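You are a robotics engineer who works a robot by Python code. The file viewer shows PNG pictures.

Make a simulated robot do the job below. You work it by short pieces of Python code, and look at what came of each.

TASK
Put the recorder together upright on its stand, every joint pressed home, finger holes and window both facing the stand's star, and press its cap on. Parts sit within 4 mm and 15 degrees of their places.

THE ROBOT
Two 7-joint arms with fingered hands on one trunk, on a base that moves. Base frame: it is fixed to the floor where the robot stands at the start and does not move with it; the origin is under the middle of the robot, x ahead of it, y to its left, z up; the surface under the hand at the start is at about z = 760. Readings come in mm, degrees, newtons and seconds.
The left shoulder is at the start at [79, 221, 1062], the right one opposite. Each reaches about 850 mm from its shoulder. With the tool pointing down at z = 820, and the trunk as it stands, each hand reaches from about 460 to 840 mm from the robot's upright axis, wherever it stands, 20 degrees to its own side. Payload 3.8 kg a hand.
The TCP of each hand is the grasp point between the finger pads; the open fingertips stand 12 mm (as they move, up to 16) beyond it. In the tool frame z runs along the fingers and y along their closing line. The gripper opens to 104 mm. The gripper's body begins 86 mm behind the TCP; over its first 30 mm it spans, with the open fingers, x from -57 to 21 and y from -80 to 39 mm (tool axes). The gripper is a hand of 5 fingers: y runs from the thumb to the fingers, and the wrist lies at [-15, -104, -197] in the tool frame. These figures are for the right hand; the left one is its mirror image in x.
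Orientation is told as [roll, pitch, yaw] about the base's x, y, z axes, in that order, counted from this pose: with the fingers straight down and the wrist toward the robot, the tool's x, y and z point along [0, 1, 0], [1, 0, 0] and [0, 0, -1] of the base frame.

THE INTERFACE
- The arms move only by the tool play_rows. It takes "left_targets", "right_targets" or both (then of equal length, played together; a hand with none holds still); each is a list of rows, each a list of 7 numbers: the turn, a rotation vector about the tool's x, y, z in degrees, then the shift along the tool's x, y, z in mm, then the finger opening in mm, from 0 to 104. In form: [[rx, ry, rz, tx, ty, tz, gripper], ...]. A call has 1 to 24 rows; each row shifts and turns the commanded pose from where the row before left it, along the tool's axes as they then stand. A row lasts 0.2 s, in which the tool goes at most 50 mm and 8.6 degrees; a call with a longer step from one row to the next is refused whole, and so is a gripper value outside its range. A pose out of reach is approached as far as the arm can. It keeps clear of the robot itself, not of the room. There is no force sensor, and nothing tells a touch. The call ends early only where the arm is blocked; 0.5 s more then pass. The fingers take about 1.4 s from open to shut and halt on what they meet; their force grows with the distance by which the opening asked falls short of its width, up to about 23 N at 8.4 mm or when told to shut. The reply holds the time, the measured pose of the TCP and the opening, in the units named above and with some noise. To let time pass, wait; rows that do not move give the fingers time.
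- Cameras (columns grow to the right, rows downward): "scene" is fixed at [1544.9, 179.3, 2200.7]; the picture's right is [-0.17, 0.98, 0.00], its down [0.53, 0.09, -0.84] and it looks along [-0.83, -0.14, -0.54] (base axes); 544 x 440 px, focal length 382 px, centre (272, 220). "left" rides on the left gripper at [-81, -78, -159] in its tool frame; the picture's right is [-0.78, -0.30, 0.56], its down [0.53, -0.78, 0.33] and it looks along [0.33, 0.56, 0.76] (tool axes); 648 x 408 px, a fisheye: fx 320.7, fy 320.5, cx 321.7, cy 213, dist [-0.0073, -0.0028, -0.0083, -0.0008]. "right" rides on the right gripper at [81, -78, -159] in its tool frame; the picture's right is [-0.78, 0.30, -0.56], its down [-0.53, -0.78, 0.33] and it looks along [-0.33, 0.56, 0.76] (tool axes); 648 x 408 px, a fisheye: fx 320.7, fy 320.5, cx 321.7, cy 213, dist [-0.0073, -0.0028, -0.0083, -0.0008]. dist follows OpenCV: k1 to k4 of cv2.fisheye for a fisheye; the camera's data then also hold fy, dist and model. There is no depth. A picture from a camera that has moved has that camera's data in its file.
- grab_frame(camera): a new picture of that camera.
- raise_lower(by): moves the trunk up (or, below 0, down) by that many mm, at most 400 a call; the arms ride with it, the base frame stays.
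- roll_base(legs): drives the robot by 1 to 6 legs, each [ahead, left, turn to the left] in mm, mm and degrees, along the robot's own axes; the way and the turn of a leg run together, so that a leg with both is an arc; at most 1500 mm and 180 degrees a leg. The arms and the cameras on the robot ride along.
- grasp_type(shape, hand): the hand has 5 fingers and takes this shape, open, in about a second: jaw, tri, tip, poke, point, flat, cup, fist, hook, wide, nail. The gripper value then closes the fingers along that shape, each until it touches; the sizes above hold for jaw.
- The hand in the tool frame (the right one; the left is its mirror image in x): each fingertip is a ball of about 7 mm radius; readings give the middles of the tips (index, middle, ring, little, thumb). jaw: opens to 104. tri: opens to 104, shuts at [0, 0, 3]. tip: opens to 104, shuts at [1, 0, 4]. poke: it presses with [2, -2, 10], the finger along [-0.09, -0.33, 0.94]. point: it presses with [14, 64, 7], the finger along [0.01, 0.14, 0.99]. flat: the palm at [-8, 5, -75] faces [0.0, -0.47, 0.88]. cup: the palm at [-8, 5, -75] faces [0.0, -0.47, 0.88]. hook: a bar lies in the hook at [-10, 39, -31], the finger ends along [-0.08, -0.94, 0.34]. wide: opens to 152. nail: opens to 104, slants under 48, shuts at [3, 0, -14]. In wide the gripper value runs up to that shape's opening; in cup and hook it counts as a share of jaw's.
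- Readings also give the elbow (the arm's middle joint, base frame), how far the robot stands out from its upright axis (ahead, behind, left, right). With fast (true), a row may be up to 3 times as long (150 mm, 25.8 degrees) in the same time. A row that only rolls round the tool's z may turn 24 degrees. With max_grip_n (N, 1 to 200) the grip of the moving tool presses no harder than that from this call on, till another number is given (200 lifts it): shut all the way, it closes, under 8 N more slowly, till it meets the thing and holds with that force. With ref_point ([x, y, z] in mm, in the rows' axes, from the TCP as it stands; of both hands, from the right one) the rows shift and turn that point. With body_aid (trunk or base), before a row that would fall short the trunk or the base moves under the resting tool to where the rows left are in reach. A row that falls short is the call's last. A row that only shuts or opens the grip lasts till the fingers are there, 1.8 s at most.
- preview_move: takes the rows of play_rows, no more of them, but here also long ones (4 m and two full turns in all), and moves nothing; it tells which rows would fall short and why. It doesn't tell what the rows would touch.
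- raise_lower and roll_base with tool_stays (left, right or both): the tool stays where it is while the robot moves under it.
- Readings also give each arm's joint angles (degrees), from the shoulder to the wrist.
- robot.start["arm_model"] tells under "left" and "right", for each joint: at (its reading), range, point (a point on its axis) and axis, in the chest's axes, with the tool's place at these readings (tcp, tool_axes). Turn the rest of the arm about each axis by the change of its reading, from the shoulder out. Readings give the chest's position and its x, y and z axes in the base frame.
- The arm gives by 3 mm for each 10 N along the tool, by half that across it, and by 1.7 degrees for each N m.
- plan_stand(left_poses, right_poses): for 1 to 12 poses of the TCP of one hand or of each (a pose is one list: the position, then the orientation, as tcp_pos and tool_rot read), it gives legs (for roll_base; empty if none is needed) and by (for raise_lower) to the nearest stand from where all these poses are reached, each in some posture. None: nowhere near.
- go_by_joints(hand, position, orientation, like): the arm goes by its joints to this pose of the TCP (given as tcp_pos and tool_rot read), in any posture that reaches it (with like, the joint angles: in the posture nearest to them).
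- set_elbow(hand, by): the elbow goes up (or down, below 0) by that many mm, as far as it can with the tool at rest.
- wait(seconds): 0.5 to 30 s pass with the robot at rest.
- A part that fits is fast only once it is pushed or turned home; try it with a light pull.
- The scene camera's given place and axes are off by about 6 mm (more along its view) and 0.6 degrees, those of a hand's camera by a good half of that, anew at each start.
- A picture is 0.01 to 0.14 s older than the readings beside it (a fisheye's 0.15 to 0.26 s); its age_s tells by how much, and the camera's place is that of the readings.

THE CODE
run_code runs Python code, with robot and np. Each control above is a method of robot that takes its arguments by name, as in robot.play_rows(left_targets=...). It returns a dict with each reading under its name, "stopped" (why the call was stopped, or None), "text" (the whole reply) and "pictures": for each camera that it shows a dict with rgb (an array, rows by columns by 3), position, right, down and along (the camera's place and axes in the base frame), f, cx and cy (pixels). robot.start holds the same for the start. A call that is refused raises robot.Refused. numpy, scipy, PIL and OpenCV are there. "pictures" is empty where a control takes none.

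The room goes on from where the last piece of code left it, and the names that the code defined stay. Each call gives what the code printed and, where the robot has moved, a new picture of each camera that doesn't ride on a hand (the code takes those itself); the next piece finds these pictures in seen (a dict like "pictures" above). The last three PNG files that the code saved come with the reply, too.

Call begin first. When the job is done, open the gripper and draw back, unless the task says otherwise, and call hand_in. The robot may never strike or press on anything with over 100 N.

Request:
begin()

```text
The code runs in /workdir/runs/start0.
time_s: 0.0
left_tcp_pos: [497.3, 1.6, 1081.4]
left_tool_rot: [0.0, 0.0, 0.0]
left_grip_width: 103.5
left_shape: jaw
left_fingertips: [[-6.3, 57.8, 2.6], [10.2, 59.2, 4.3], [28.6, 60.4, -0.1], [43.5, 56.5, -19.5], [0.0, -58.4, 1.6]]
left_joint angles: [108.1, 18.2, -56.9, 103.0, 61.5, -115.2, 69.0]
left_elbow: [363.8, 289.3, 1097.0]
right_tcp_pos: [392.7, -423.9, 999.2]
right_tool_rot: [0.0, 0.0, 0.0]
right_grip_width: 103.3
right_shape: jaw
right_fingertips: [[6.1, 58.4, 3.6], [-11.1, 59.2, 3.1], [-27.6, 59.5, 0.0], [-42.8, 57.1, -19.3], [0.2, -58.8, 2.6]]
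right_joint angles: [64.1, 131.0, -39.7, 127.1, 115.0, -51.5, 8.9]
right_elbow: [-42.3, -453.4, 1192.8]
trunk travel left (down, up): [-150.0, 306.0]
robot x, y, heading: [-3.5, -1.0, -0.0]
stands out: [573.0, 316.0, 358.0, 523.0]
chest position: [40.2, -0.4, 1071.0]
chest axes: [[0.97, 0.0, -0.243], [0.0, 1.0, 0.0001], [0.243, -0.0001, 0.97]]
at 0 s; pictures: scene
```

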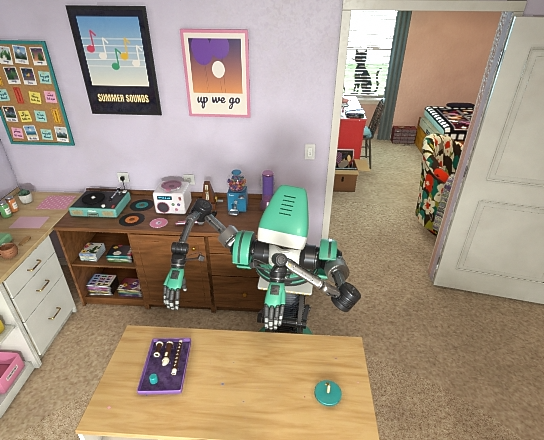

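```python
from PIL import Image
import cv2, json
print(robot.start.keys())
s=robot.start['pictures']['scene']
print({k:v for k,v in s.items() if k!='rgb'})
im=Image.fromarray(s['rgb'])
im.crop((110,310,390,440)).resize((1400,650),Image.LANCZOS).save('s.png')
for c in ['left','right']:
    r=robot.grab_frame(camera=c)
    p=r['pictures'][c]
    print({k:v for k,v in p.items() if k!='rgb'})
    Image.fromarray(p['rgb']).resize((1296,816),Image.LANCZOS).save(c+'.png')
print(robot.start['arm_model'])
print(r['text'])
```

```text
dict_keys(['stopped', 'text', 'time_s', 'left_tcp_pos', 'left_tool_rot', 'left_grip_width', 'left_shape', 'left_fingertips', 'left_joint angles', 'left_elbow', 'right_tcp_pos', 'right_tool_rot', 'right_grip_width', 'right_shape', 'right_fingertips', 'right_joint angles', 'right_elbow', 'trunk travel left (down, up)', 'robot x, y, heading', 'stands out', 'chest position', 'chest axes', 'pictures', 'arm_model'])
{'position': array([1544.9,  179.3, 2200.7]), 'right': array([-0.1726,  0.985 ,  0.    ]), 'down': array([ 0.5343,  0.0936, -0.8401]), 'along': array([-0.8275, -0.145 , -0.5424]), 'f': 381.8, 'cx': 272.0, 'cy': 220.0, 'age_s': 0.09}
{'position': array([ 420.1,  -81.2, 1239.4]), 'right': array([-0.2959, -0.7775, -0.5548]), 'down': array([-0.7782,  0.5331, -0.3319]), 'along': array([ 0.5539,  0.3336, -0.7628]), 'f': 320.7, 'cx': 321.7, 'cy': 213.0, 'fy': 320.5, 'dist': array([-0.0073, -0.0028, -0.0083, -0.0008]), 'model': 'fisheye', 'age_s': 0.211}
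{'position': array([ 313.6, -342.5, 1158.9]), 'right': array([ 0.296 , -0.7756,  0.5576]), 'down': array([-0.7764, -0.5353, -0.3326]), 'along': array([ 0.5564, -0.3345, -0.7606]), 'f': 320.7, 'cx': 321.7, 'cy': 213.0, 'fy': 320.5, 'dist': array([-0.0073, -0.0028, -0.0083, -0.0008]), 'model': 'fisheye', 'age_s': 0.2}
{'left': {'at': [108.07, 18.18, -56.85, 103.0, 61.46, -115.17, 69.04], 'range': [[-66.0, 170.0], [-23.0, 147.0], [-147.0, 147.0], [2.0, 144.0], [-164.0, 164.0], [-115.0, 115.0], [-172.0, 172.0]], 'point': [[39.7, 152.2, 0.2], [39.7, 221.2, 0.2], [118.8, 248.5, 26.0], [305.8, 288.8, 104.1], [319.0, 203.8, 171.1], [290.8, 15.3, 286.9], [333.6, 15.3, 252.3]], 'axis': [[0.0, -1.0, 0.0001], [-0.3104, 0.0001, 0.9506], [-0.9032, -0.312, -0.2949], [0.422, -0.5196, -0.7429], [0.1266, 0.8452, -0.5192], [-0.587, -0.3581, -0.7261], [-0.7776, -0.0004, 0.6288]], 'slides': [False, False, False, False, False, False, False], 'tcp': [440.0, 0.3, 120.8], 'tool_axes': [[-0.0007, 1.0, -0.0001], [0.9701, 0.0007, 0.2426], [0.2426, 0.0, -0.9701]]}, 'right': {'at': [64.08, 130.98, -39.75, 127.14, 114.95, -51.51, 8.94], 'range': [[-66.0, 170.0], [-23.0, 147.0], [-147.0, 147.0], [2.0, 144.0], [-164.0, 164.0], [-115.0, 115.0], [-172.0, 172.0]], 'point': [[39.7, -152.0, 0.2], [39.7, -221.0, 0.2], [-12.0, -287.1, 25.3], [-109.8, -453.8, 98.1], [-8.2, -466.4, 135.5], [208.2, -439.3, 182.4], [251.0, -439.3, 147.9]], 'axis': [[0.0, -1.0, 0.0001], [-0.4369, -0.0001, -0.8995], [-0.5899, -0.7549, 0.2866], [-0.2428, 0.5043, 0.8287], [0.9701, 0.1215, 0.2103], [0.0975, -0.9879, 0.1207], [0.7778, 0.0, -0.6285]], 'slides': [False, False, False, False, False, False, False], 'tcp': [357.4, -424.3, 16.5], 'tool_axes': [[0.0002, 1.0, 0.0001], [0.9701, -0.0002, 0.2429], [0.2429, 0.0001, -0.9701]]}}
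taken
at 0 s; pictures: s.png, left.png, right.png
```

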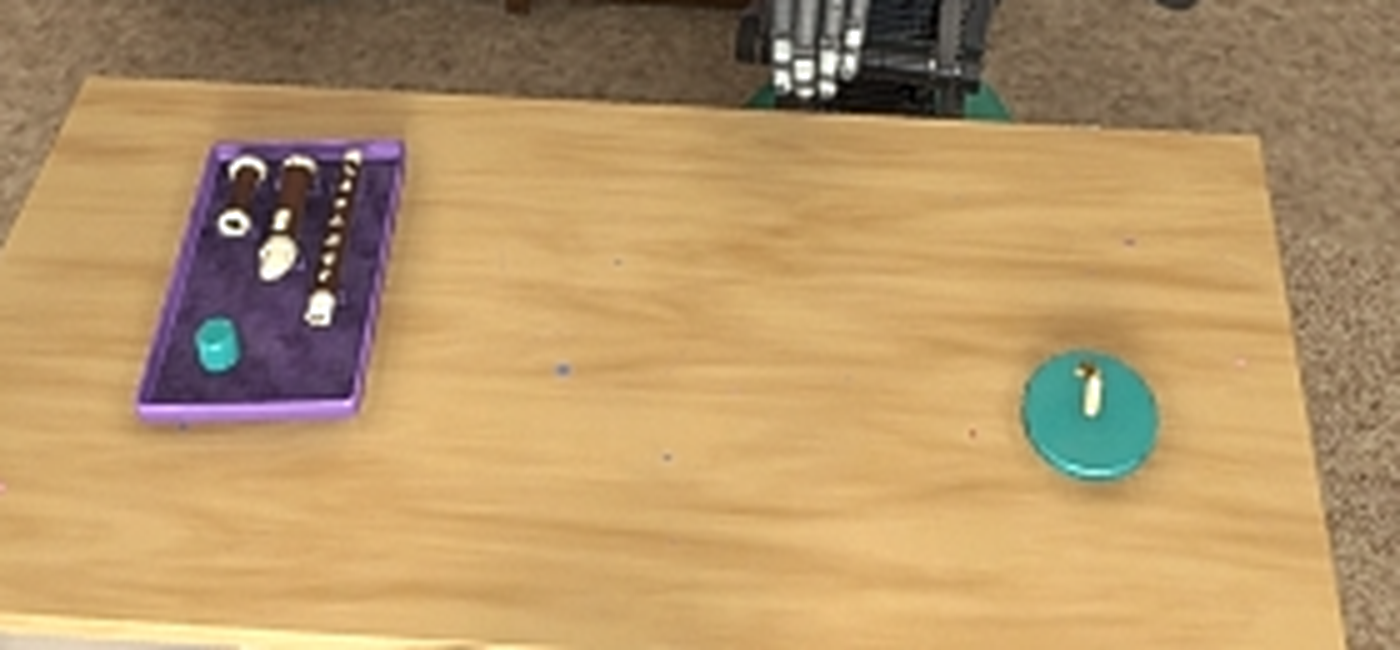

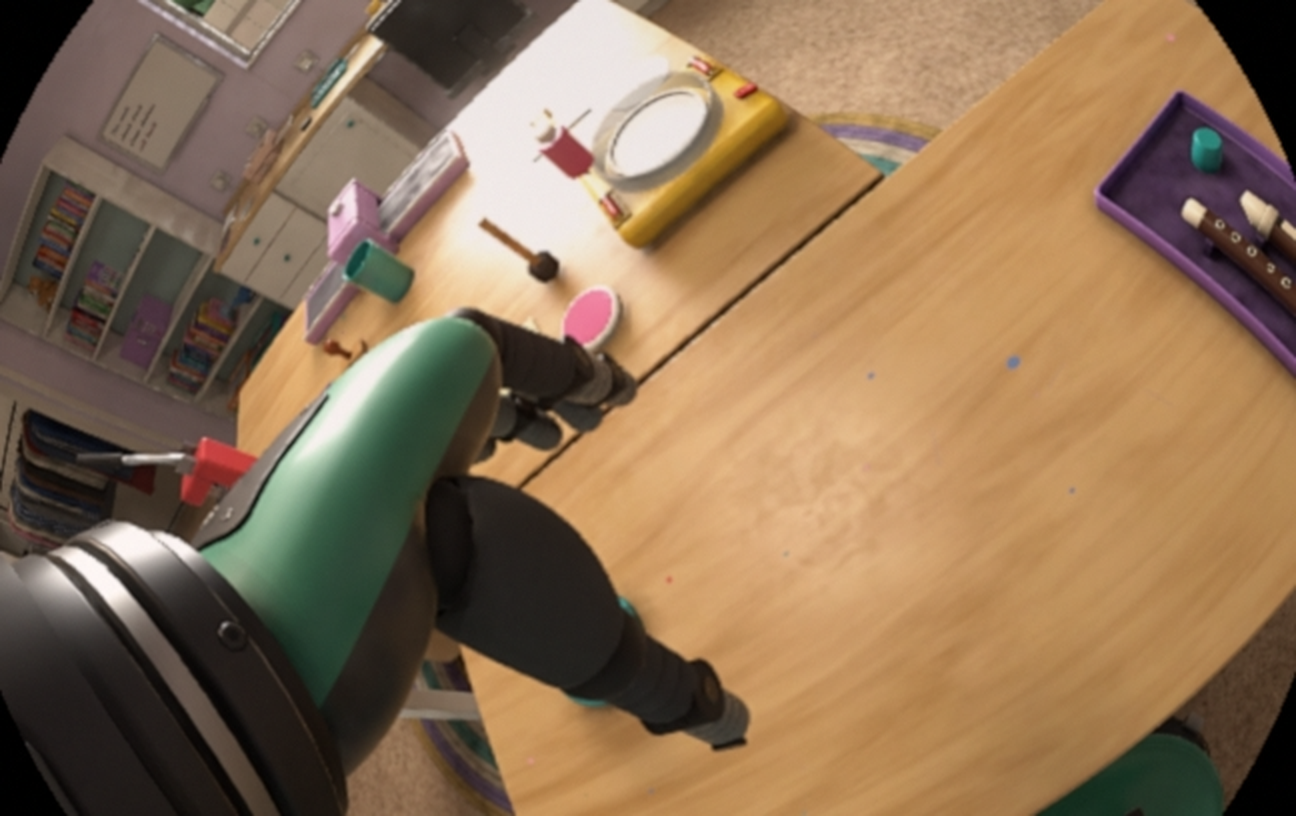

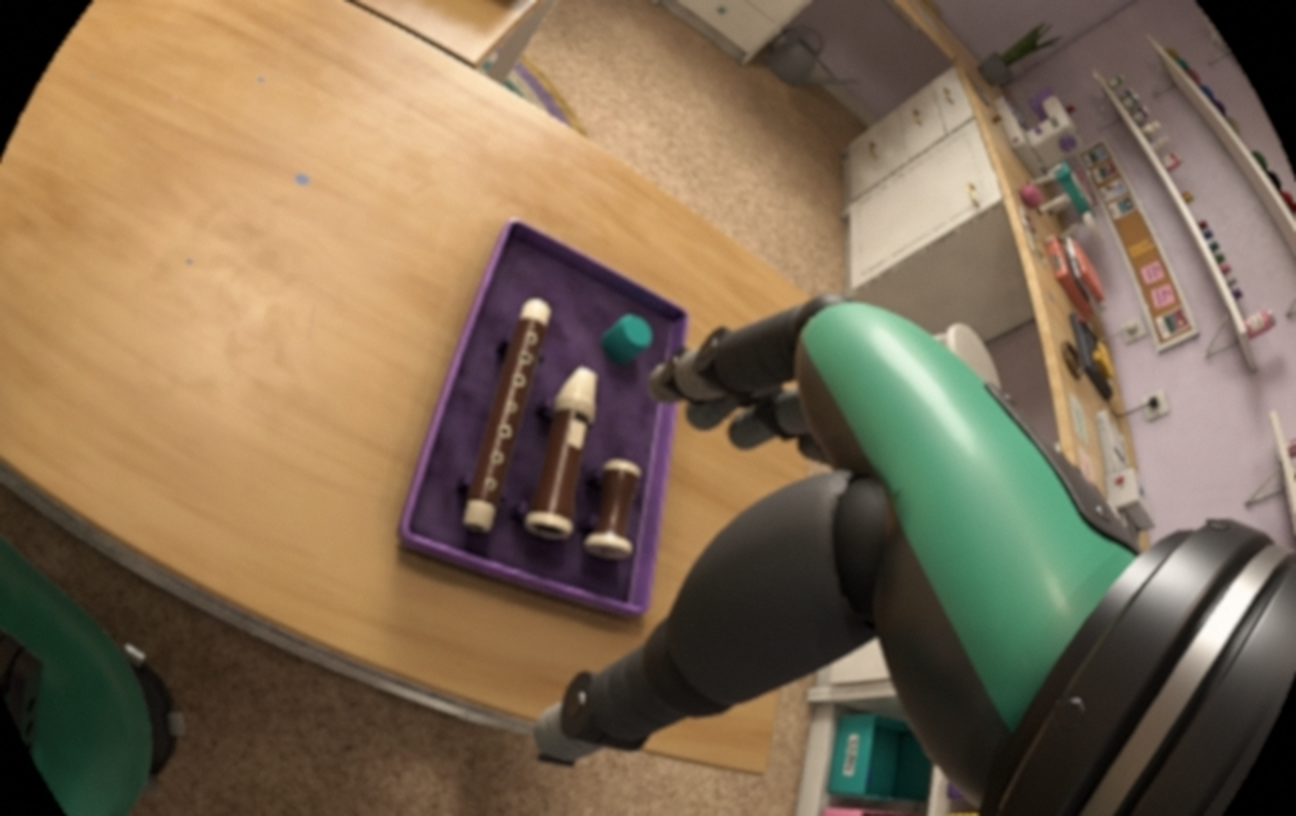

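```python
from scipy.spatial.transform import Rotation as Rot
from scipy.optimize import least_squares
import pickle, time
np.set_printoptions(precision=2,suppress=True,linewidth=160)
R0=np.array([[0,1,0],[1,0,0],[0,0,-1.]]).T
def rpy2R(r): return Rot.from_euler('xyz',r,degrees=True).as_matrix()@R0
def R2rpy(R): return Rot.from_matrix(R@R0.T).as_euler('xyz',degrees=True)
def unit(v): v=np.array(v,float); return v/np.linalg.norm(v)
def RA(ax,deg): return Rot.from_rotvec(unit(ax)*np.radians(deg)).as_matrix()
def camR(p): return np.array([p['right'],p['down'],p['along']]).T
def ray(p,u,v):
    if p.get('model')=='fisheye':
        x=(u-p['cx'])/p['f']; y=(v-p['cy'])/p['fy']; td=np.hypot(x,y); k=p['dist']; t=td
        for _ in range(20): t=td/(1+k[0]*t**2+k[1]*t**4+k[2]*t**6+k[3]*t**8)
        d=np.array([np.sin(t)*x/max(td,1e-9),np.sin(t)*y/max(td,1e-9),np.cos(t)])
    else: d=unit([(u-p['cx'])/p['f'],(v-p['cy'])/p['f'],1])
    return unit(camR(p)@d)
def proj(p,X):
    X=np.asarray(X,float); c=(X-p['position'])@camR(p)
    if p.get('model')=='fisheye':
        r=np.hypot(c[...,0],c[...,1]); t=np.arctan2(r,c[...,2]); k=p['dist']
        td=t*(1+k[0]*t**2+k[1]*t**4+k[2]*t**6+k[3]*t**8); r=np.maximum(r,1e-9)
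        return np.stack([p['cx']+p['f']*td*c[...,0]/r,p['cy']+p['fy']*td*c[...,1]/r],-1)
    return np.stack([p['cx']+p['f']*c[...,0]/c[...,2],p['cy']+p['f']*c[...,1]/c[...,2]],-1)
def onz(p,u,v,z):
    d=ray(p,u,v); return p['position']+d*(z-p['position'][2])/d[2]
def tri(obs):
    A=np.zeros((3,3));b=np.zeros(3)
    for p,u,v in obs:
        d=ray(p,u,v);M=np.eye(3)-np.outer(d,d);A+=M;b+=M@p['position']
    X=np.linalg.solve(A,b)
    return X,[np.round(proj(p,X)-[u,v],1) for p,u,v in obs]
P={}
ST=dict(robot.start)
def upd(r):
    for k,v in r.items():
        if k not in('pictures',): ST[k]=v
    return r
def pose(h): return np.array(ST[h+'_tcp_pos'],float),rpy2R(ST[h+'_tool_rot'])
def snap(c,name):
    r=robot.grab_frame(camera=c); p=dict(r['pictures'][c]); upd(r)
    for h in('left','right'): p[h+'_pose']=pose(h)
    P[name]=p; return p
def view(p,X,fov=40,size=800,up=(0,0,1),fn=None,marks=None,lines=None):
    # virtual pinhole view centred on X
    a=unit(np.array(X,float)-p['position']); up=np.array(up,float)
    rt=unit(np.cross(a,up)); dn=np.cross(a,rt)
    f=size/2/np.tan(np.radians(fov/2))
    uu,vv=np.meshgrid(np.arange(size),np.arange(size))
    D=a+((uu-size/2)/f)[...,None]*rt+((vv-size/2)/f)[...,None]*dn
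    m=proj(p,p['position']+D*100).astype(np.float32)
    img=cv2.remap(p['rgb'],m[...,0],m[...,1],cv2.INTER_CUBIC)
    q=dict(rgb=img,position=p['position'],right=rt,down=dn,along=a,f=f,cx=size/2,cy=size/2)
    for k in('left_pose','right_pose'):
        if k in p:q[k]=p[k]
    if fn: save(q,fn,marks,lines)
    return q
def draw(q,marks=None,lines=None,grid=True):
    img=np.ascontiguousarray(q['rgb'].copy())
    if grid:
        for t in range(0,img.shape[1],100):
            cv2.line(img,(t,0),(t,8),(255,255,0),1);cv2.putText(img,str(t),(t+2,20),0,0.4,(255,255,0),1)
        for t in range(100,img.shape[0],100):
            cv2.line(img,(0,t),(8,t),(255,255,0),1);cv2.putText(img,str(t),(10,t+4),0,0.4,(255,255,0),1)
    for X in (marks if marks is not None else []):
        u=proj(q,X); cv2.drawMarker(img,(int(round(u[0])),int(round(u[1]))),(255,0,0),cv2.MARKER_CROSS,10,1)
    for L in (lines or []):
        u=proj(q,np.array(L)); cv2.polylines(img,[np.round(u*16).astype(np.int32)],False,(0,255,0),1,cv2.LINE_AA,4)
    return img
def save(q,fn,marks=None,lines=None): Image.fromarray(draw(q,marks,lines)).save(fn)
def raw(p,fn): Image.fromarray(p['rgb']).resize((1296,816),Image.LANCZOS).save(fn)
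pr=snap('right','r0'); P['s0']=s
print('stand',onz(s,110+1091/5,310+413/5,772))
for n,(u,v) in dict(cap=(218,345),mid_far=(320,310),mid_near=(352,158),head_far=(275,270),head_near=(298,165),foot_far=(233,222),foot_near=(248,168)).items():
    print(n,onz(s,110+u/5,310+v/5,790))
for n,(u,v) in dict(cap=(628,338),mid_far=(537,303),mid_near=(478,525),head_far=(585,370),head_near=(548,528),foot_far=(622,466),foot_near=(608,548)).items():
    print(n,onz(pr,u/2,v/2,790))
for u,v in[(88,75),(1258,135),(1340,640),(0,620)]: print(onz(s,110+u/5,310+v/5,760))
view(pr,onz(pr,280,210,780),50,900,up=(1,0,0),fn='a.png')
```

```text
stand [597.74 244.84 772.  ]
cap [ 673.01 -471.27  790.  ]
mid_far [ 627.09 -400.78  790.  ]
mid_near [ 472.16 -432.91  790.  ]
head_far [ 596.59 -454.01  790.  ]
head_near [ 488.1  -478.34  790.  ]
foot_far [ 556.47 -510.41  790.  ]
foot_near [ 499.1  -521.71  790.  ]
cap [ 646.24 -465.    790.  ]
mid_far [ 621.14 -388.22  790.  ]
mid_near [ 449.3  -424.34  790.  ]
head_far [ 595.31 -444.56  790.  ]
head_near [ 472.07 -467.21  790.  ]
foot_far [ 543.22 -500.22  790.  ]
foot_near [ 481.71 -512.47  790.  ]
[ 398.8  -736.78  760.  ]
[276.34 386.15 760.  ]
[740.96 435.72 760.  ]
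[ 898.27 -546.51  760.  ]
at 0 s; pictures: a.png
```

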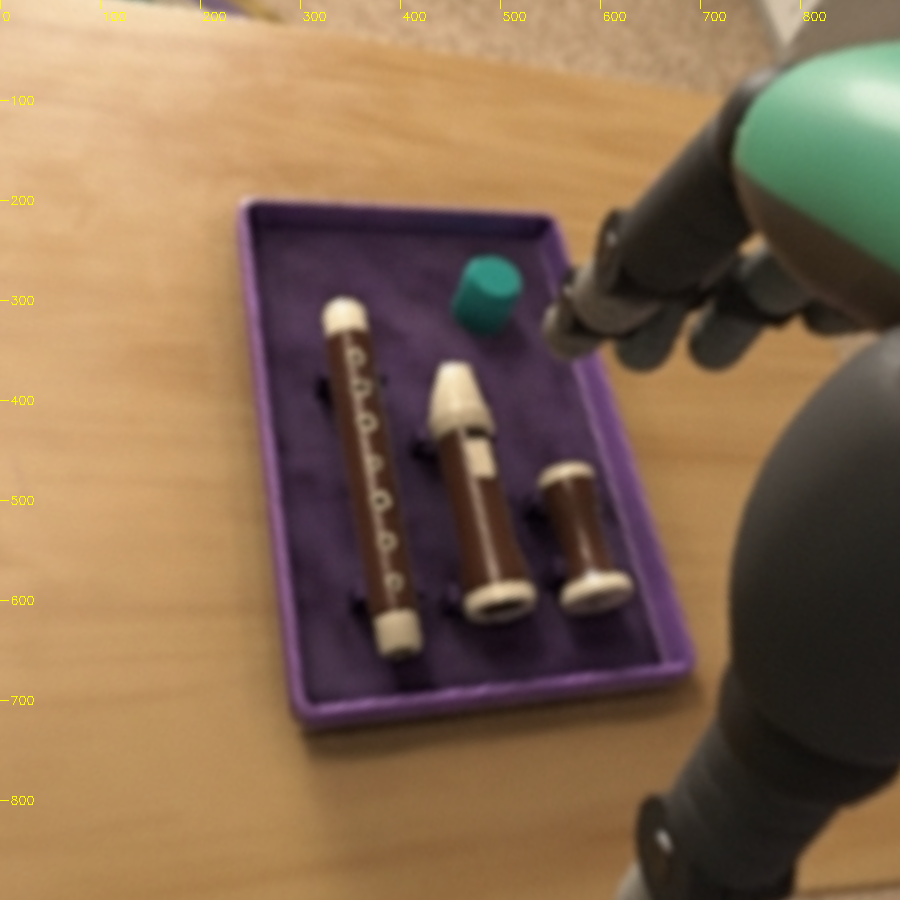

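```python
CMD={h:pose(h) for h in('left','right')}
GR={'left':104.,'right':104.}
def mkrows(p0,Ra,p1,Rb,g,step=35,astep=7,n=None):
    rv=Rot.from_matrix(Ra.T@Rb).as_rotvec()
    if n is None: n=max(1,int(np.ceil(max(np.linalg.norm(p1-p0)/step,np.degrees(np.linalg.norm(rv))/astep))))
    rows=[];R=Ra.copy()
    for i in range(n):
        t=R.T@((p1-p0)/n)
        rows.append([*np.degrees(rv/n),*t,g]); R=R@Rot.from_rotvec(rv/n).as_matrix()
    return [[float(x) for x in r] for r in rows]
def err(h):
    p,R=pose(h);pc,Rc=CMD[h]
    return p-pc,np.degrees(Rot.from_matrix(R@Rc.T).as_rotvec())
def show(h):
    e=err(h)
    print(h,'t',ST['time_s'],'pos',ST[h+'_tcp_pos'],'rpy',ST[h+'_tool_rot'],'grip',ST[h+'_grip_width'],'err',e[0],e[1],'q',ST[h+'_joint angles'])
def play(h,rows,**kw):
    for i in range(0,len(rows),24):
        r=upd(robot.play_rows(**{h+'_targets':rows[i:i+24]},**kw))
        if r['stopped']:
            print('STOPPED',r['stopped']); print(r['text'][:500]); return r
    return r
def move(h,p=None,R=None,g=None,step=35,astep=7,quiet=False,**kw):
    p0,Ra=CMD[h]
    p=p0 if p is None else np.array(p,float); R=Ra if R is None else R
    if g is not None: GR[h]=float(g)
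    r=play(h,mkrows(p0,Ra,p,R,GR[h],step,astep),**kw)
    CMD[h]=(p.copy(),R.copy())
    if not quiet or r['stopped']: show(h)
    if r['stopped']: CMD[h]=pose(h)
    return r
def sync(h=None):
    for k in ([h] if h else ['left','right']): CMD[k]=pose(k)
def prev(h,*poses,step=35,astep=7):
    p0,Ra=CMD[h];rows=[]
    for p,R in poses:
        p=np.array(p,float);rows+=mkrows(p0,Ra,p,R,GR[h],100,20);p0,Ra=p,R
    r=robot.preview_move(**{h+'_targets':rows}); print(r['text']); return r
prev('right',([470,-470,930],rpy2R([0,0,0])))
prev('left',([560,330,950],rpy2R([0,0,0])))
```

```text
every row is in reach
right fingertips at the last pose, as now bent (base frame): [[527.0, -465.0, 929.0], [528.0, -482.0, 928.0], [528.0, -499.0, 932.0], [526.0, -514.0, 951.0], [410.0, -471.0, 930.0]]
every row is in reach
left fingertips at the last pose, as now bent (base frame): [[617.0, 323.0, 947.0], [618.0, 340.0, 946.0], [619.0, 357.0, 950.0], [616.0, 372.0, 969.0], [500.0, 329.0, 948.0]]
at 0 s; pictures: scene
```

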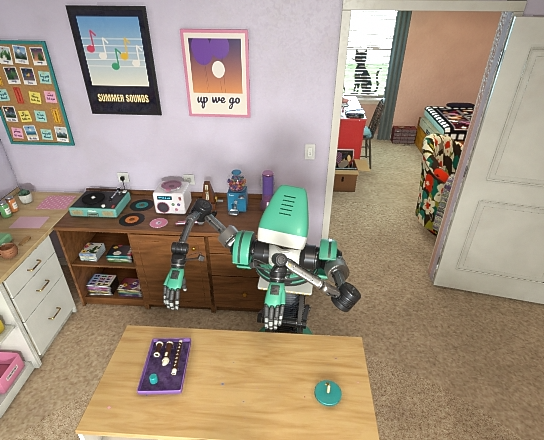

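```python
move('right',[520,-510,880],rpy2R([0,0,0]))
move('left',[560,310,900],rpy2R([0,0,0]))
robot.wait(seconds=0.5)
a=snap('right','r1'); b=snap('left','l1')
view(a,[540,-450,790],70,1000,up=(1,0,0),fn='a.png')
view(b,[585,245,790],40,900,up=(1,0,0),fn='b.png')
```

```text
right t 1.9 pos [517.4, -511.3, 882.3] rpy [0.0, 0.1, 0.0] grip 103.6 err [-2.6 -1.3  2.3] [0.  0.1 0. ] q [43.8, 98.9, -33.3, 97.6, 95.2, -48.9, 3.5]
left t 4.6 pos [560.4, 307.7, 901.0] rpy [0.0, 0.1, 0.0] grip 103.5 err [ 0.4 -2.3  1. ] [0.  0.1 0. ] q [86.0, 75.0, -63.8, 113.5, 66.4, -70.5, 39.5]
at 5 s; pictures: scene, a.png, b.png
```

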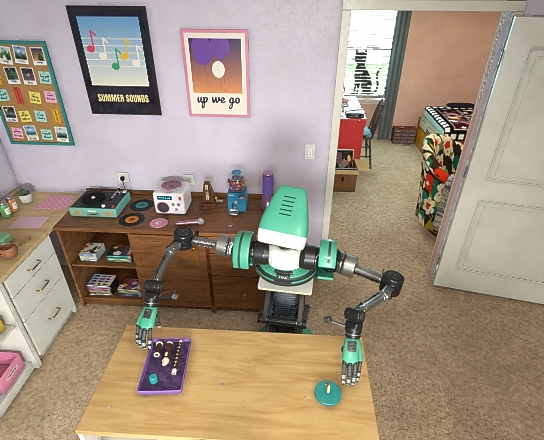

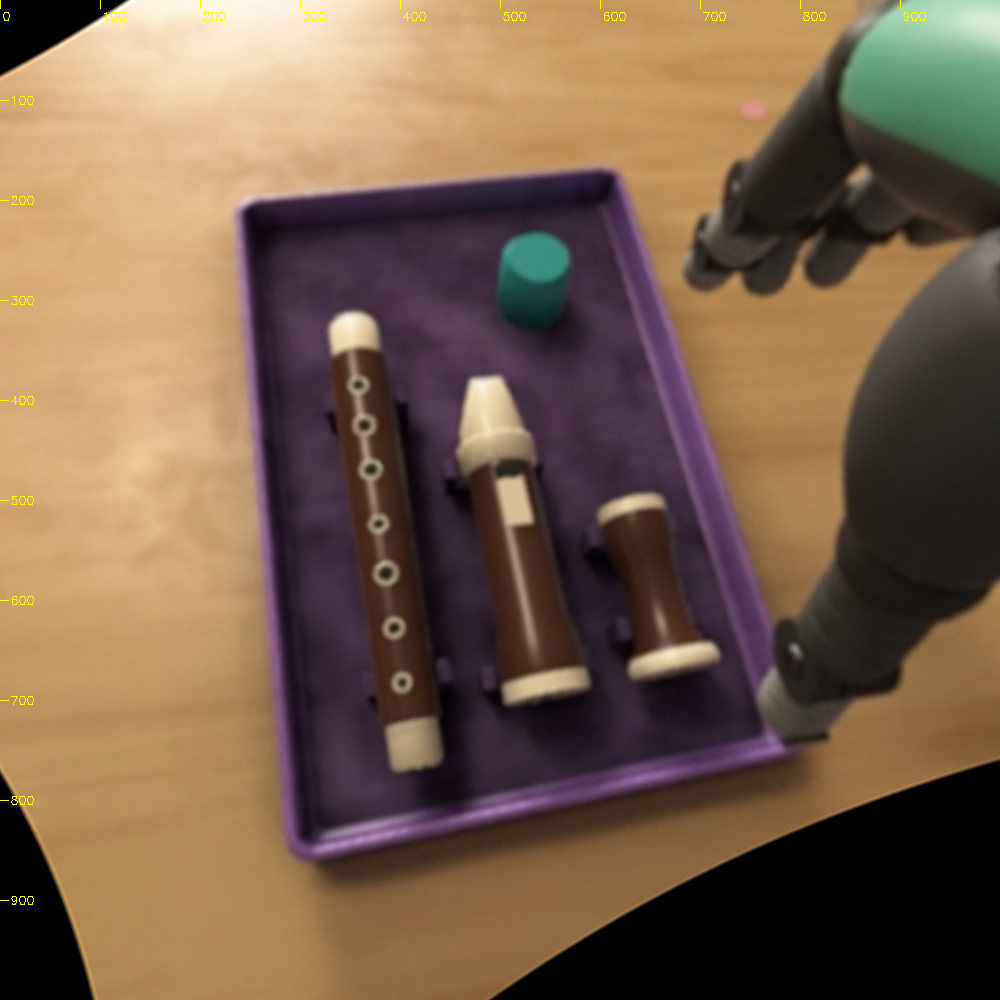

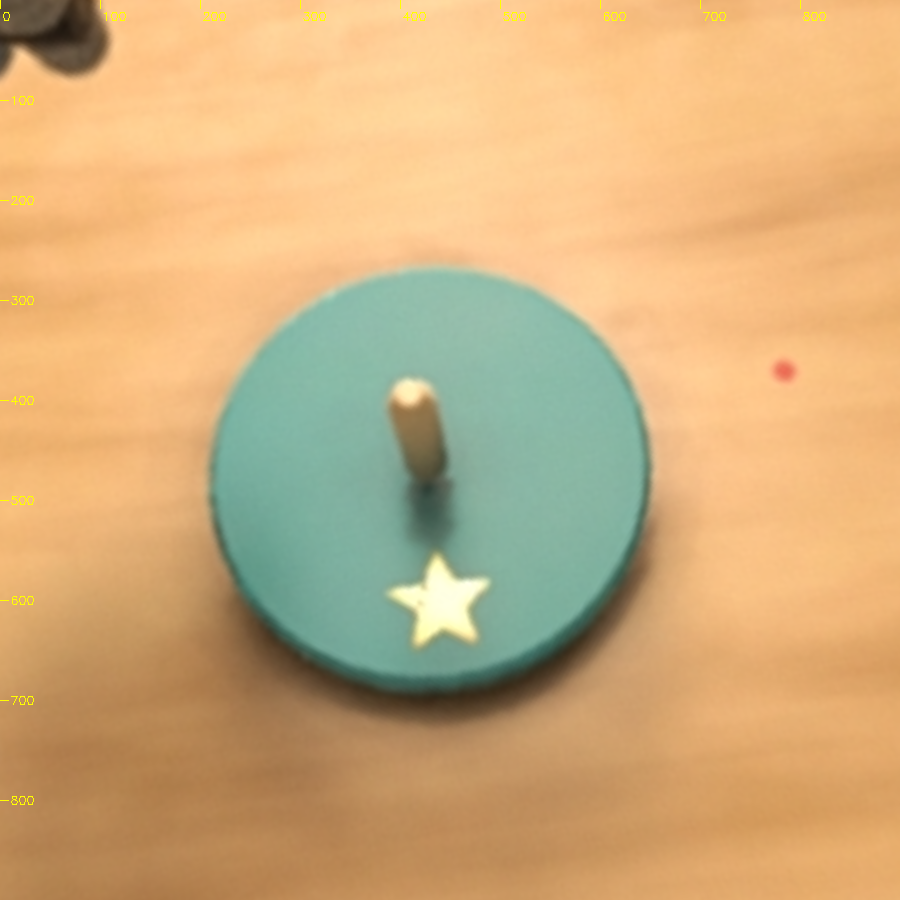

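```python
show('right');show('left')
print(ST['chest position'],ST['robot x, y, heading'],ST['trunk travel left (down, up)'])
for pos,rpy in [([520,-480,880],[0,0,-40]),([520,-470,880],[0,0,-78]),([600,-500,880],[0,0,30]),([480,-480,880],[25,0,0]),([520,-480,880],[0,-25,-40])]:
    prev('right',(pos,rpy2R(rpy)))
```

```text
right t 4.6 pos [520.2, -511.2, 881.9] rpy [0.0, 0.0, 0.0] grip 103.6 err [ 0.2 -1.2  1.9] [0. 0. 0.] q [43.9, 99.1, -33.3, 97.7, 95.3, -48.9, 3.5]
left t 4.6 pos [560.4, 307.7, 901.0] rpy [0.0, 0.1, 0.0] grip 103.5 err [ 0.4 -2.3  1. ] [0.  0.1 0. ] q [86.0, 75.0, -63.8, 113.5, 66.4, -70.5, 39.5]
[41.0, -0.2, 1071.7] [-3.5, -1.0, -0.0] [-150.0, 306.0]
every row is in reach
right fingertips at the last pose, as now bent (base frame): [[567.0, -513.0, 878.0], [557.0, -527.0, 877.0], [546.0, -540.0, 881.0], [535.0, -550.0, 900.0], [473.0, -443.0, 879.0]]
every row is in reach
right fingertips at the last pose, as now bent (base frame): [[536.0, -526.0, 878.0], [520.0, -531.0, 877.0], [503.0, -534.0, 881.0], [488.0, -536.0, 900.0], [506.0, -413.0, 879.0]]
every row is in reach
right fingertips at the last pose, as now bent (base frame): [[646.0, -467.0, 878.0], [655.0, -481.0, 877.0], [664.0, -496.0, 881.0], [669.0, -510.0, 900.0], [547.0, -530.0, 879.0]]
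every row is in reach
right fingertips at the last pose, as now bent (base frame): [[537.0, -474.0, 881.0], [538.0, -489.0, 873.0], [538.0, -506.0, 870.0], [536.0, -528.0, 880.0], [420.0, -480.0, 880.0]]
every row is in reach
right fingertips at the last pose, as now bent (base frame): [[564.0, -511.0, 903.0], [554.0, -525.0, 903.0], [542.0, -537.0, 906.0], [524.0, -542.0, 923.0], [478.0, -447.0, 855.0]]
at 5 s; pictures: scene
```

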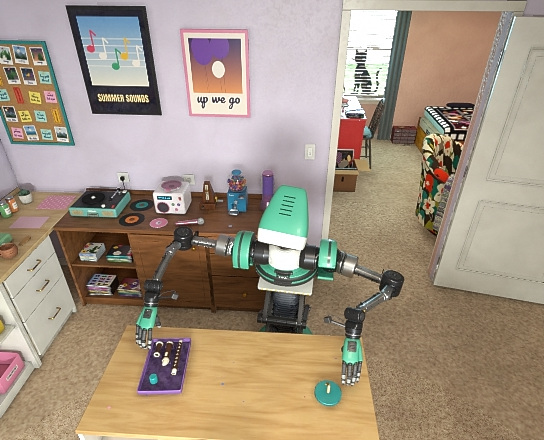

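```python
sync()
def look(h,pos,rpy,name):
    move(h,pos,rpy2R(rpy),quiet=True); upd(robot.wait(seconds=0.5)); p=snap(h,name); show(h); return p
for i,(pos,rpy) in enumerate([([600,-500,880],[0,0,30]),([480,-480,880],[25,0,0]),([500,-520,880],[0,0,-35]),([470,-520,880],[0,0,-78]),([540,-520,890],[0,-25,-40])]):
    look('right',pos,rpy,'r%d'%(i+2))
def sheet(imgs,fn,cols=3):
    rows=[]
    while len(imgs)%cols: imgs.append(np.zeros_like(imgs[0]))
    for i in range(0,len(imgs),cols): rows.append(np.hstack(imgs[i:i+cols]))
    Image.fromarray(np.vstack(rows)).save(fn)
sheet([draw(view(P['r%d'%i],[550,-450,790],62,600,up=(1,0,0))) for i in range(1,7)],'a.png')
```

```text
right t 7.1 pos [599.3, -498.6, 878.2] rpy [0.1, 0.2, 30.1] grip 103.6 err [-0.7  1.4 -1.8] [-0.01  0.22  0.1 ] q [67.1, 63.1, -27.9, 64.5, 86.6, -78.8, -40.3]
right t 9.1 pos [478.1, -480.1, 878.2] rpy [25.3, -0.2, 0.0] grip 103.6 err [-1.9 -0.1 -1.8] [ 0.3 -0.2  0. ] q [38.0, 109.9, -42.4, 95.3, 147.0, -42.1, -23.1]
right t 11.5 pos [498.1, -518.6, 878.4] rpy [-0.1, 0.0, -35.1] grip 103.6 err [-1.9  1.4 -1.6] [-0.08  0.06 -0.1 ] q [0.8, 145.3, -26.4, 108.6, 98.9, -17.6, 64.9]
right t 13.8 pos [470.1, -520.7, 877.6] rpy [-0.1, -0.2, -77.8] grip 103.6 err [ 0.1 -0.7 -2.4] [-0.22  0.06  0.2 ] q [0.3, 135.7, -12.5, 109.9, 86.0, -58.8, 110.2]
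right t 16.7 pos [537.5, -519.6, 889.0] rpy [-0.2, -24.9, -39.8] grip 103.6 err [-2.5  0.4 -1. ] [-0.07  0.19  0.12] q [5.6, 125.4, -18.7, 118.0, 29.1, -47.4, 117.4]
at 17 s; pictures: scene, a.png
```

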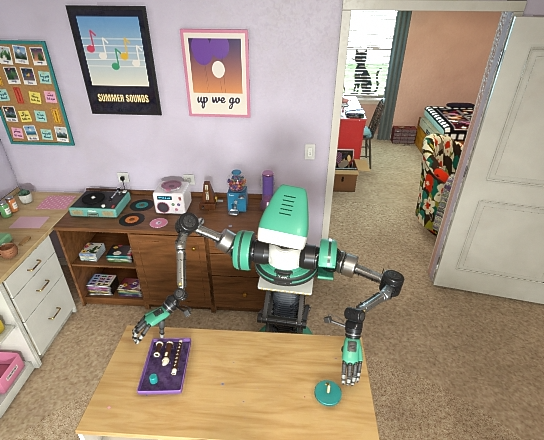

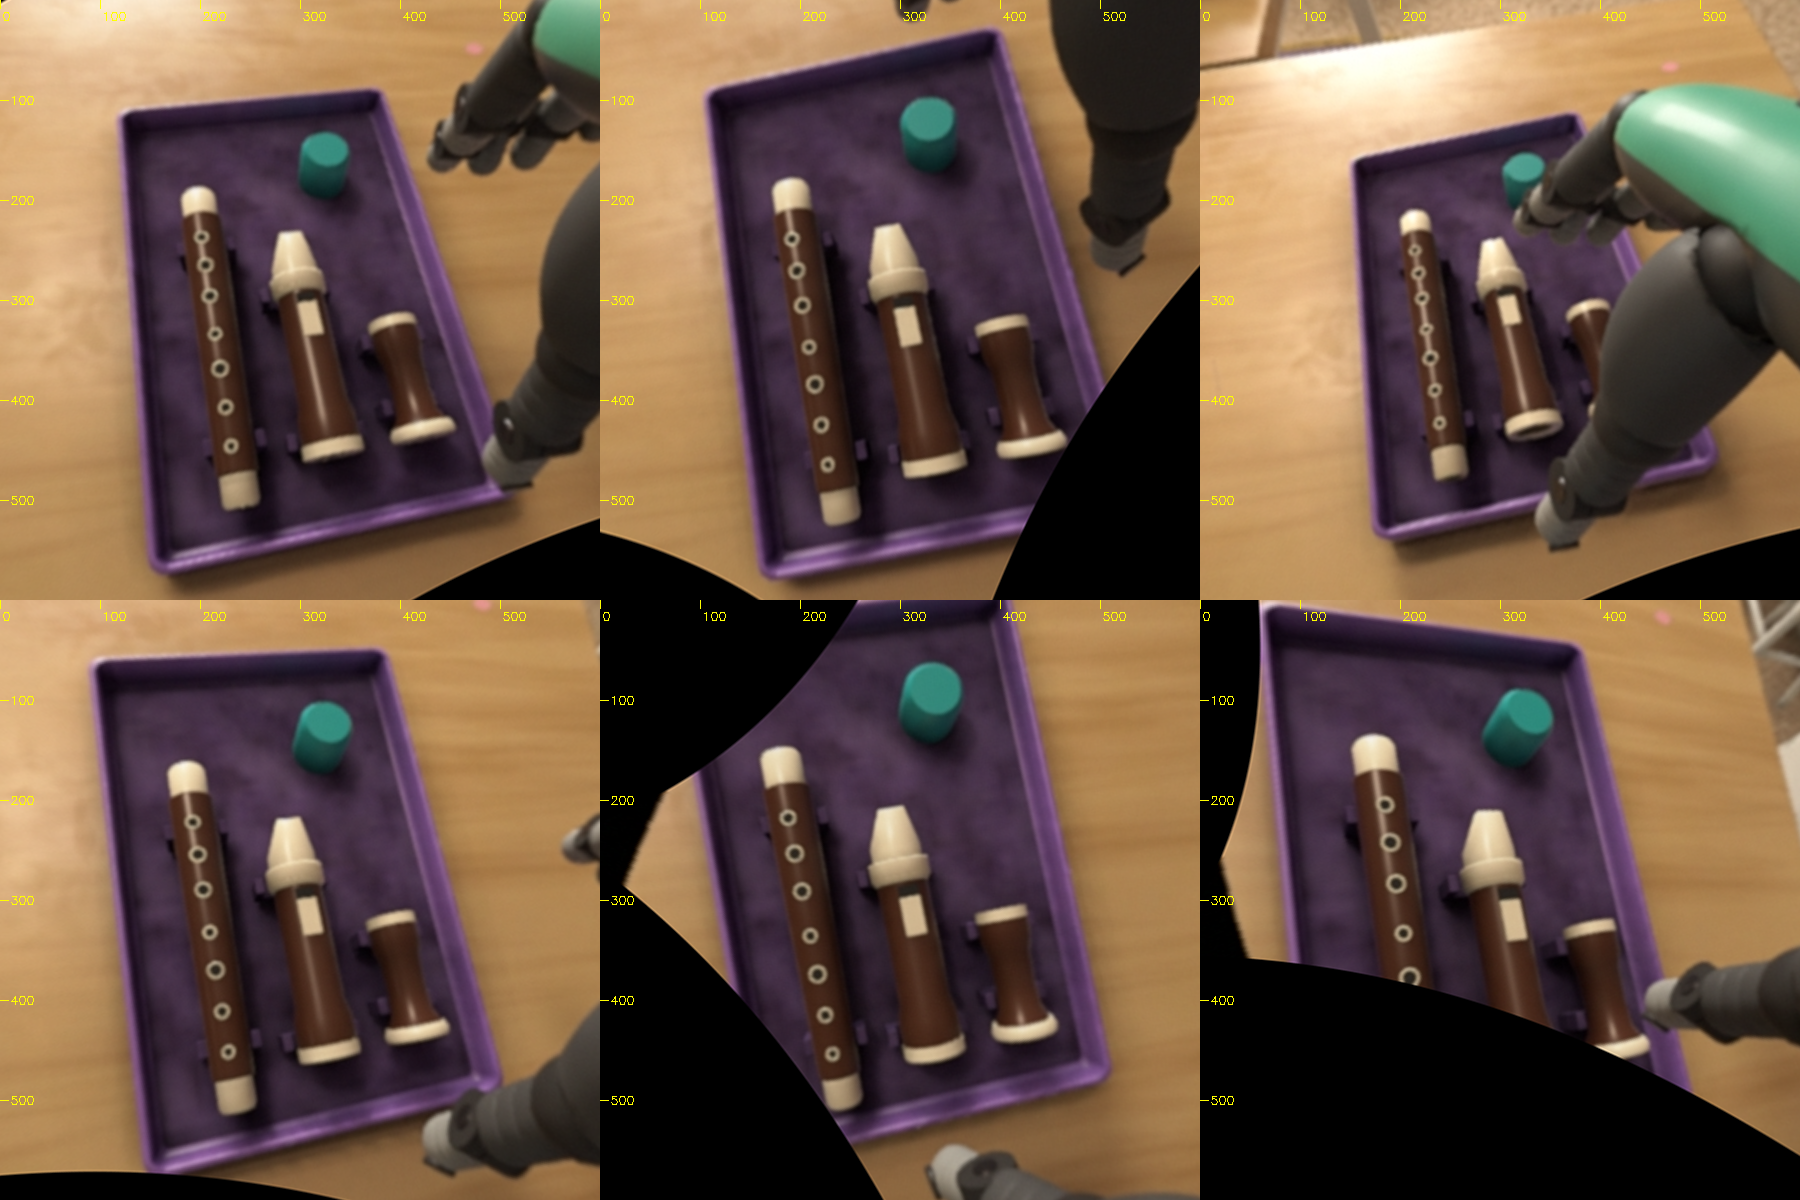

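```python
for i,(pos,rpy) in enumerate([([560,-640,880],[0,0,-10]),([650,-520,880],[0,0,-78]),([540,-420,880],[0,0,-78]),([520,-470,880],[-30,0,-78]),([540,-450,880],[0,20,-78])]):
    look('right',pos,rpy,'r%d'%(i+7))
sheet([draw(view(P['r%d'%i],[550,-450,790],62,600,up=(1,0,0))) for i in range(7,12)],'a.png')
for i,(pos,rpy) in enumerate([([460,290,880],[0,0,0]),([480,380,870],[0,-25,-30]),([560,400,880],[0,0,40]),([640,300,890],[0,0,80]),([560,240,890],[0,0,80])]):
    look('left',pos,rpy,'l%d'%(i+2))
sheet([draw(view(P['l%d'%i],[585,250,790],40,600,up=(1,0,0))) for i in range(1,7)],'b.png')
```

```text
right t 18.9 pos [558.7, -639.6, 879.2] rpy [0.1, -0.1, -10.0] grip 103.6 err [-1.3  0.4 -0.8] [ 0.08 -0.12  0.  ] q [-29.4, 142.1, -32.0, 63.4, 36.9, 36.9, 116.7]
right t 20.4 pos [587.3, -602.1, 878.3] rpy [0.2, 0.0, -31.5] grip 103.6 err [-62.7 -82.1  -1.7] [ 0.12 -0.17 46.5 ] q [-25.9, 147.1, -24.1, 73.2, -1.2, 20.7, 170.8]
right t 22.5 pos [439.5, -613.5, 878.4] rpy [0.4, 0.1, -31.5] grip 103.6 err [-100.5 -193.5   -1.6] [ 0.32 -0.28 46.5 ] q [3.5, 144.2, -44.2, 101.4, -4.7, 10.9, 158.2]
right t 23.9 pos [443.1, -623.7, 878.1] rpy [-5.8, -0.1, -31.1] grip 103.6 err [ -76.9 -153.7   -1.9] [ 14.35 -20.33  46.21] q [-1.1, 146.9, -42.5, 100.5, -16.3, 9.1, 169.5]
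right t 26.2 pos [442.9, -597.4, 888.4] rpy [25.5, 18.4, -22.6] grip 103.6 err [ -97.1 -147.4    8.4] [ 14.56 -20.06  46.18] q [4.7, 123.7, -34.9, 73.6, -8.5, 53.3, 161.6]
left t 27.8 pos [458.1, 289.9, 879.1] rpy [0.0, 0.1, 0.0] grip 103.5 err [-1.9 -0.1 -0.9] [0.  0.1 0. ] q [80.7, 92.0, -63.6, 136.2, 65.3, -66.0, 50.1]
left t 30.0 pos [478.4, 381.6, 870.1] rpy [0.0, -25.0, -29.9] grip 103.5 err [-1.6  1.6  0.1] [ 0.  -0.   0.1] q [95.7, 109.4, -94.1, 118.7, 133.1, -25.1, -53.5]
left t 33.1 pos [559.3, 400.3, 878.7] rpy [-0.1, 0.0, 40.1] grip 103.5 err [-0.7  0.3 -1.3] [-0.08 -0.06  0.1 ] q [77.7, 74.2, -58.4, 109.0, 50.3, -86.2, 71.3]
left t 35.4 pos [637.6, 300.7, 888.2] rpy [-0.2, -0.2, 80.0] grip 103.5 err [-2.4  0.7 -1.8] [ 0.16 -0.23 -0.  ] q [93.3, 35.9, -68.8, 75.6, 41.0, -115.4, 104.6]
left t 37.0 pos [560.1, 241.1, 889.4] rpy [-0.2, -0.1, 80.0] grip 103.5 err [ 0.1  1.1 -0.6] [ 0.06 -0.21 -0.  ] q [110.0, 41.7, -93.2, 97.3, 66.4, -115.5, 129.1]
at 37 s; pictures: scene, a.png, b.png
```

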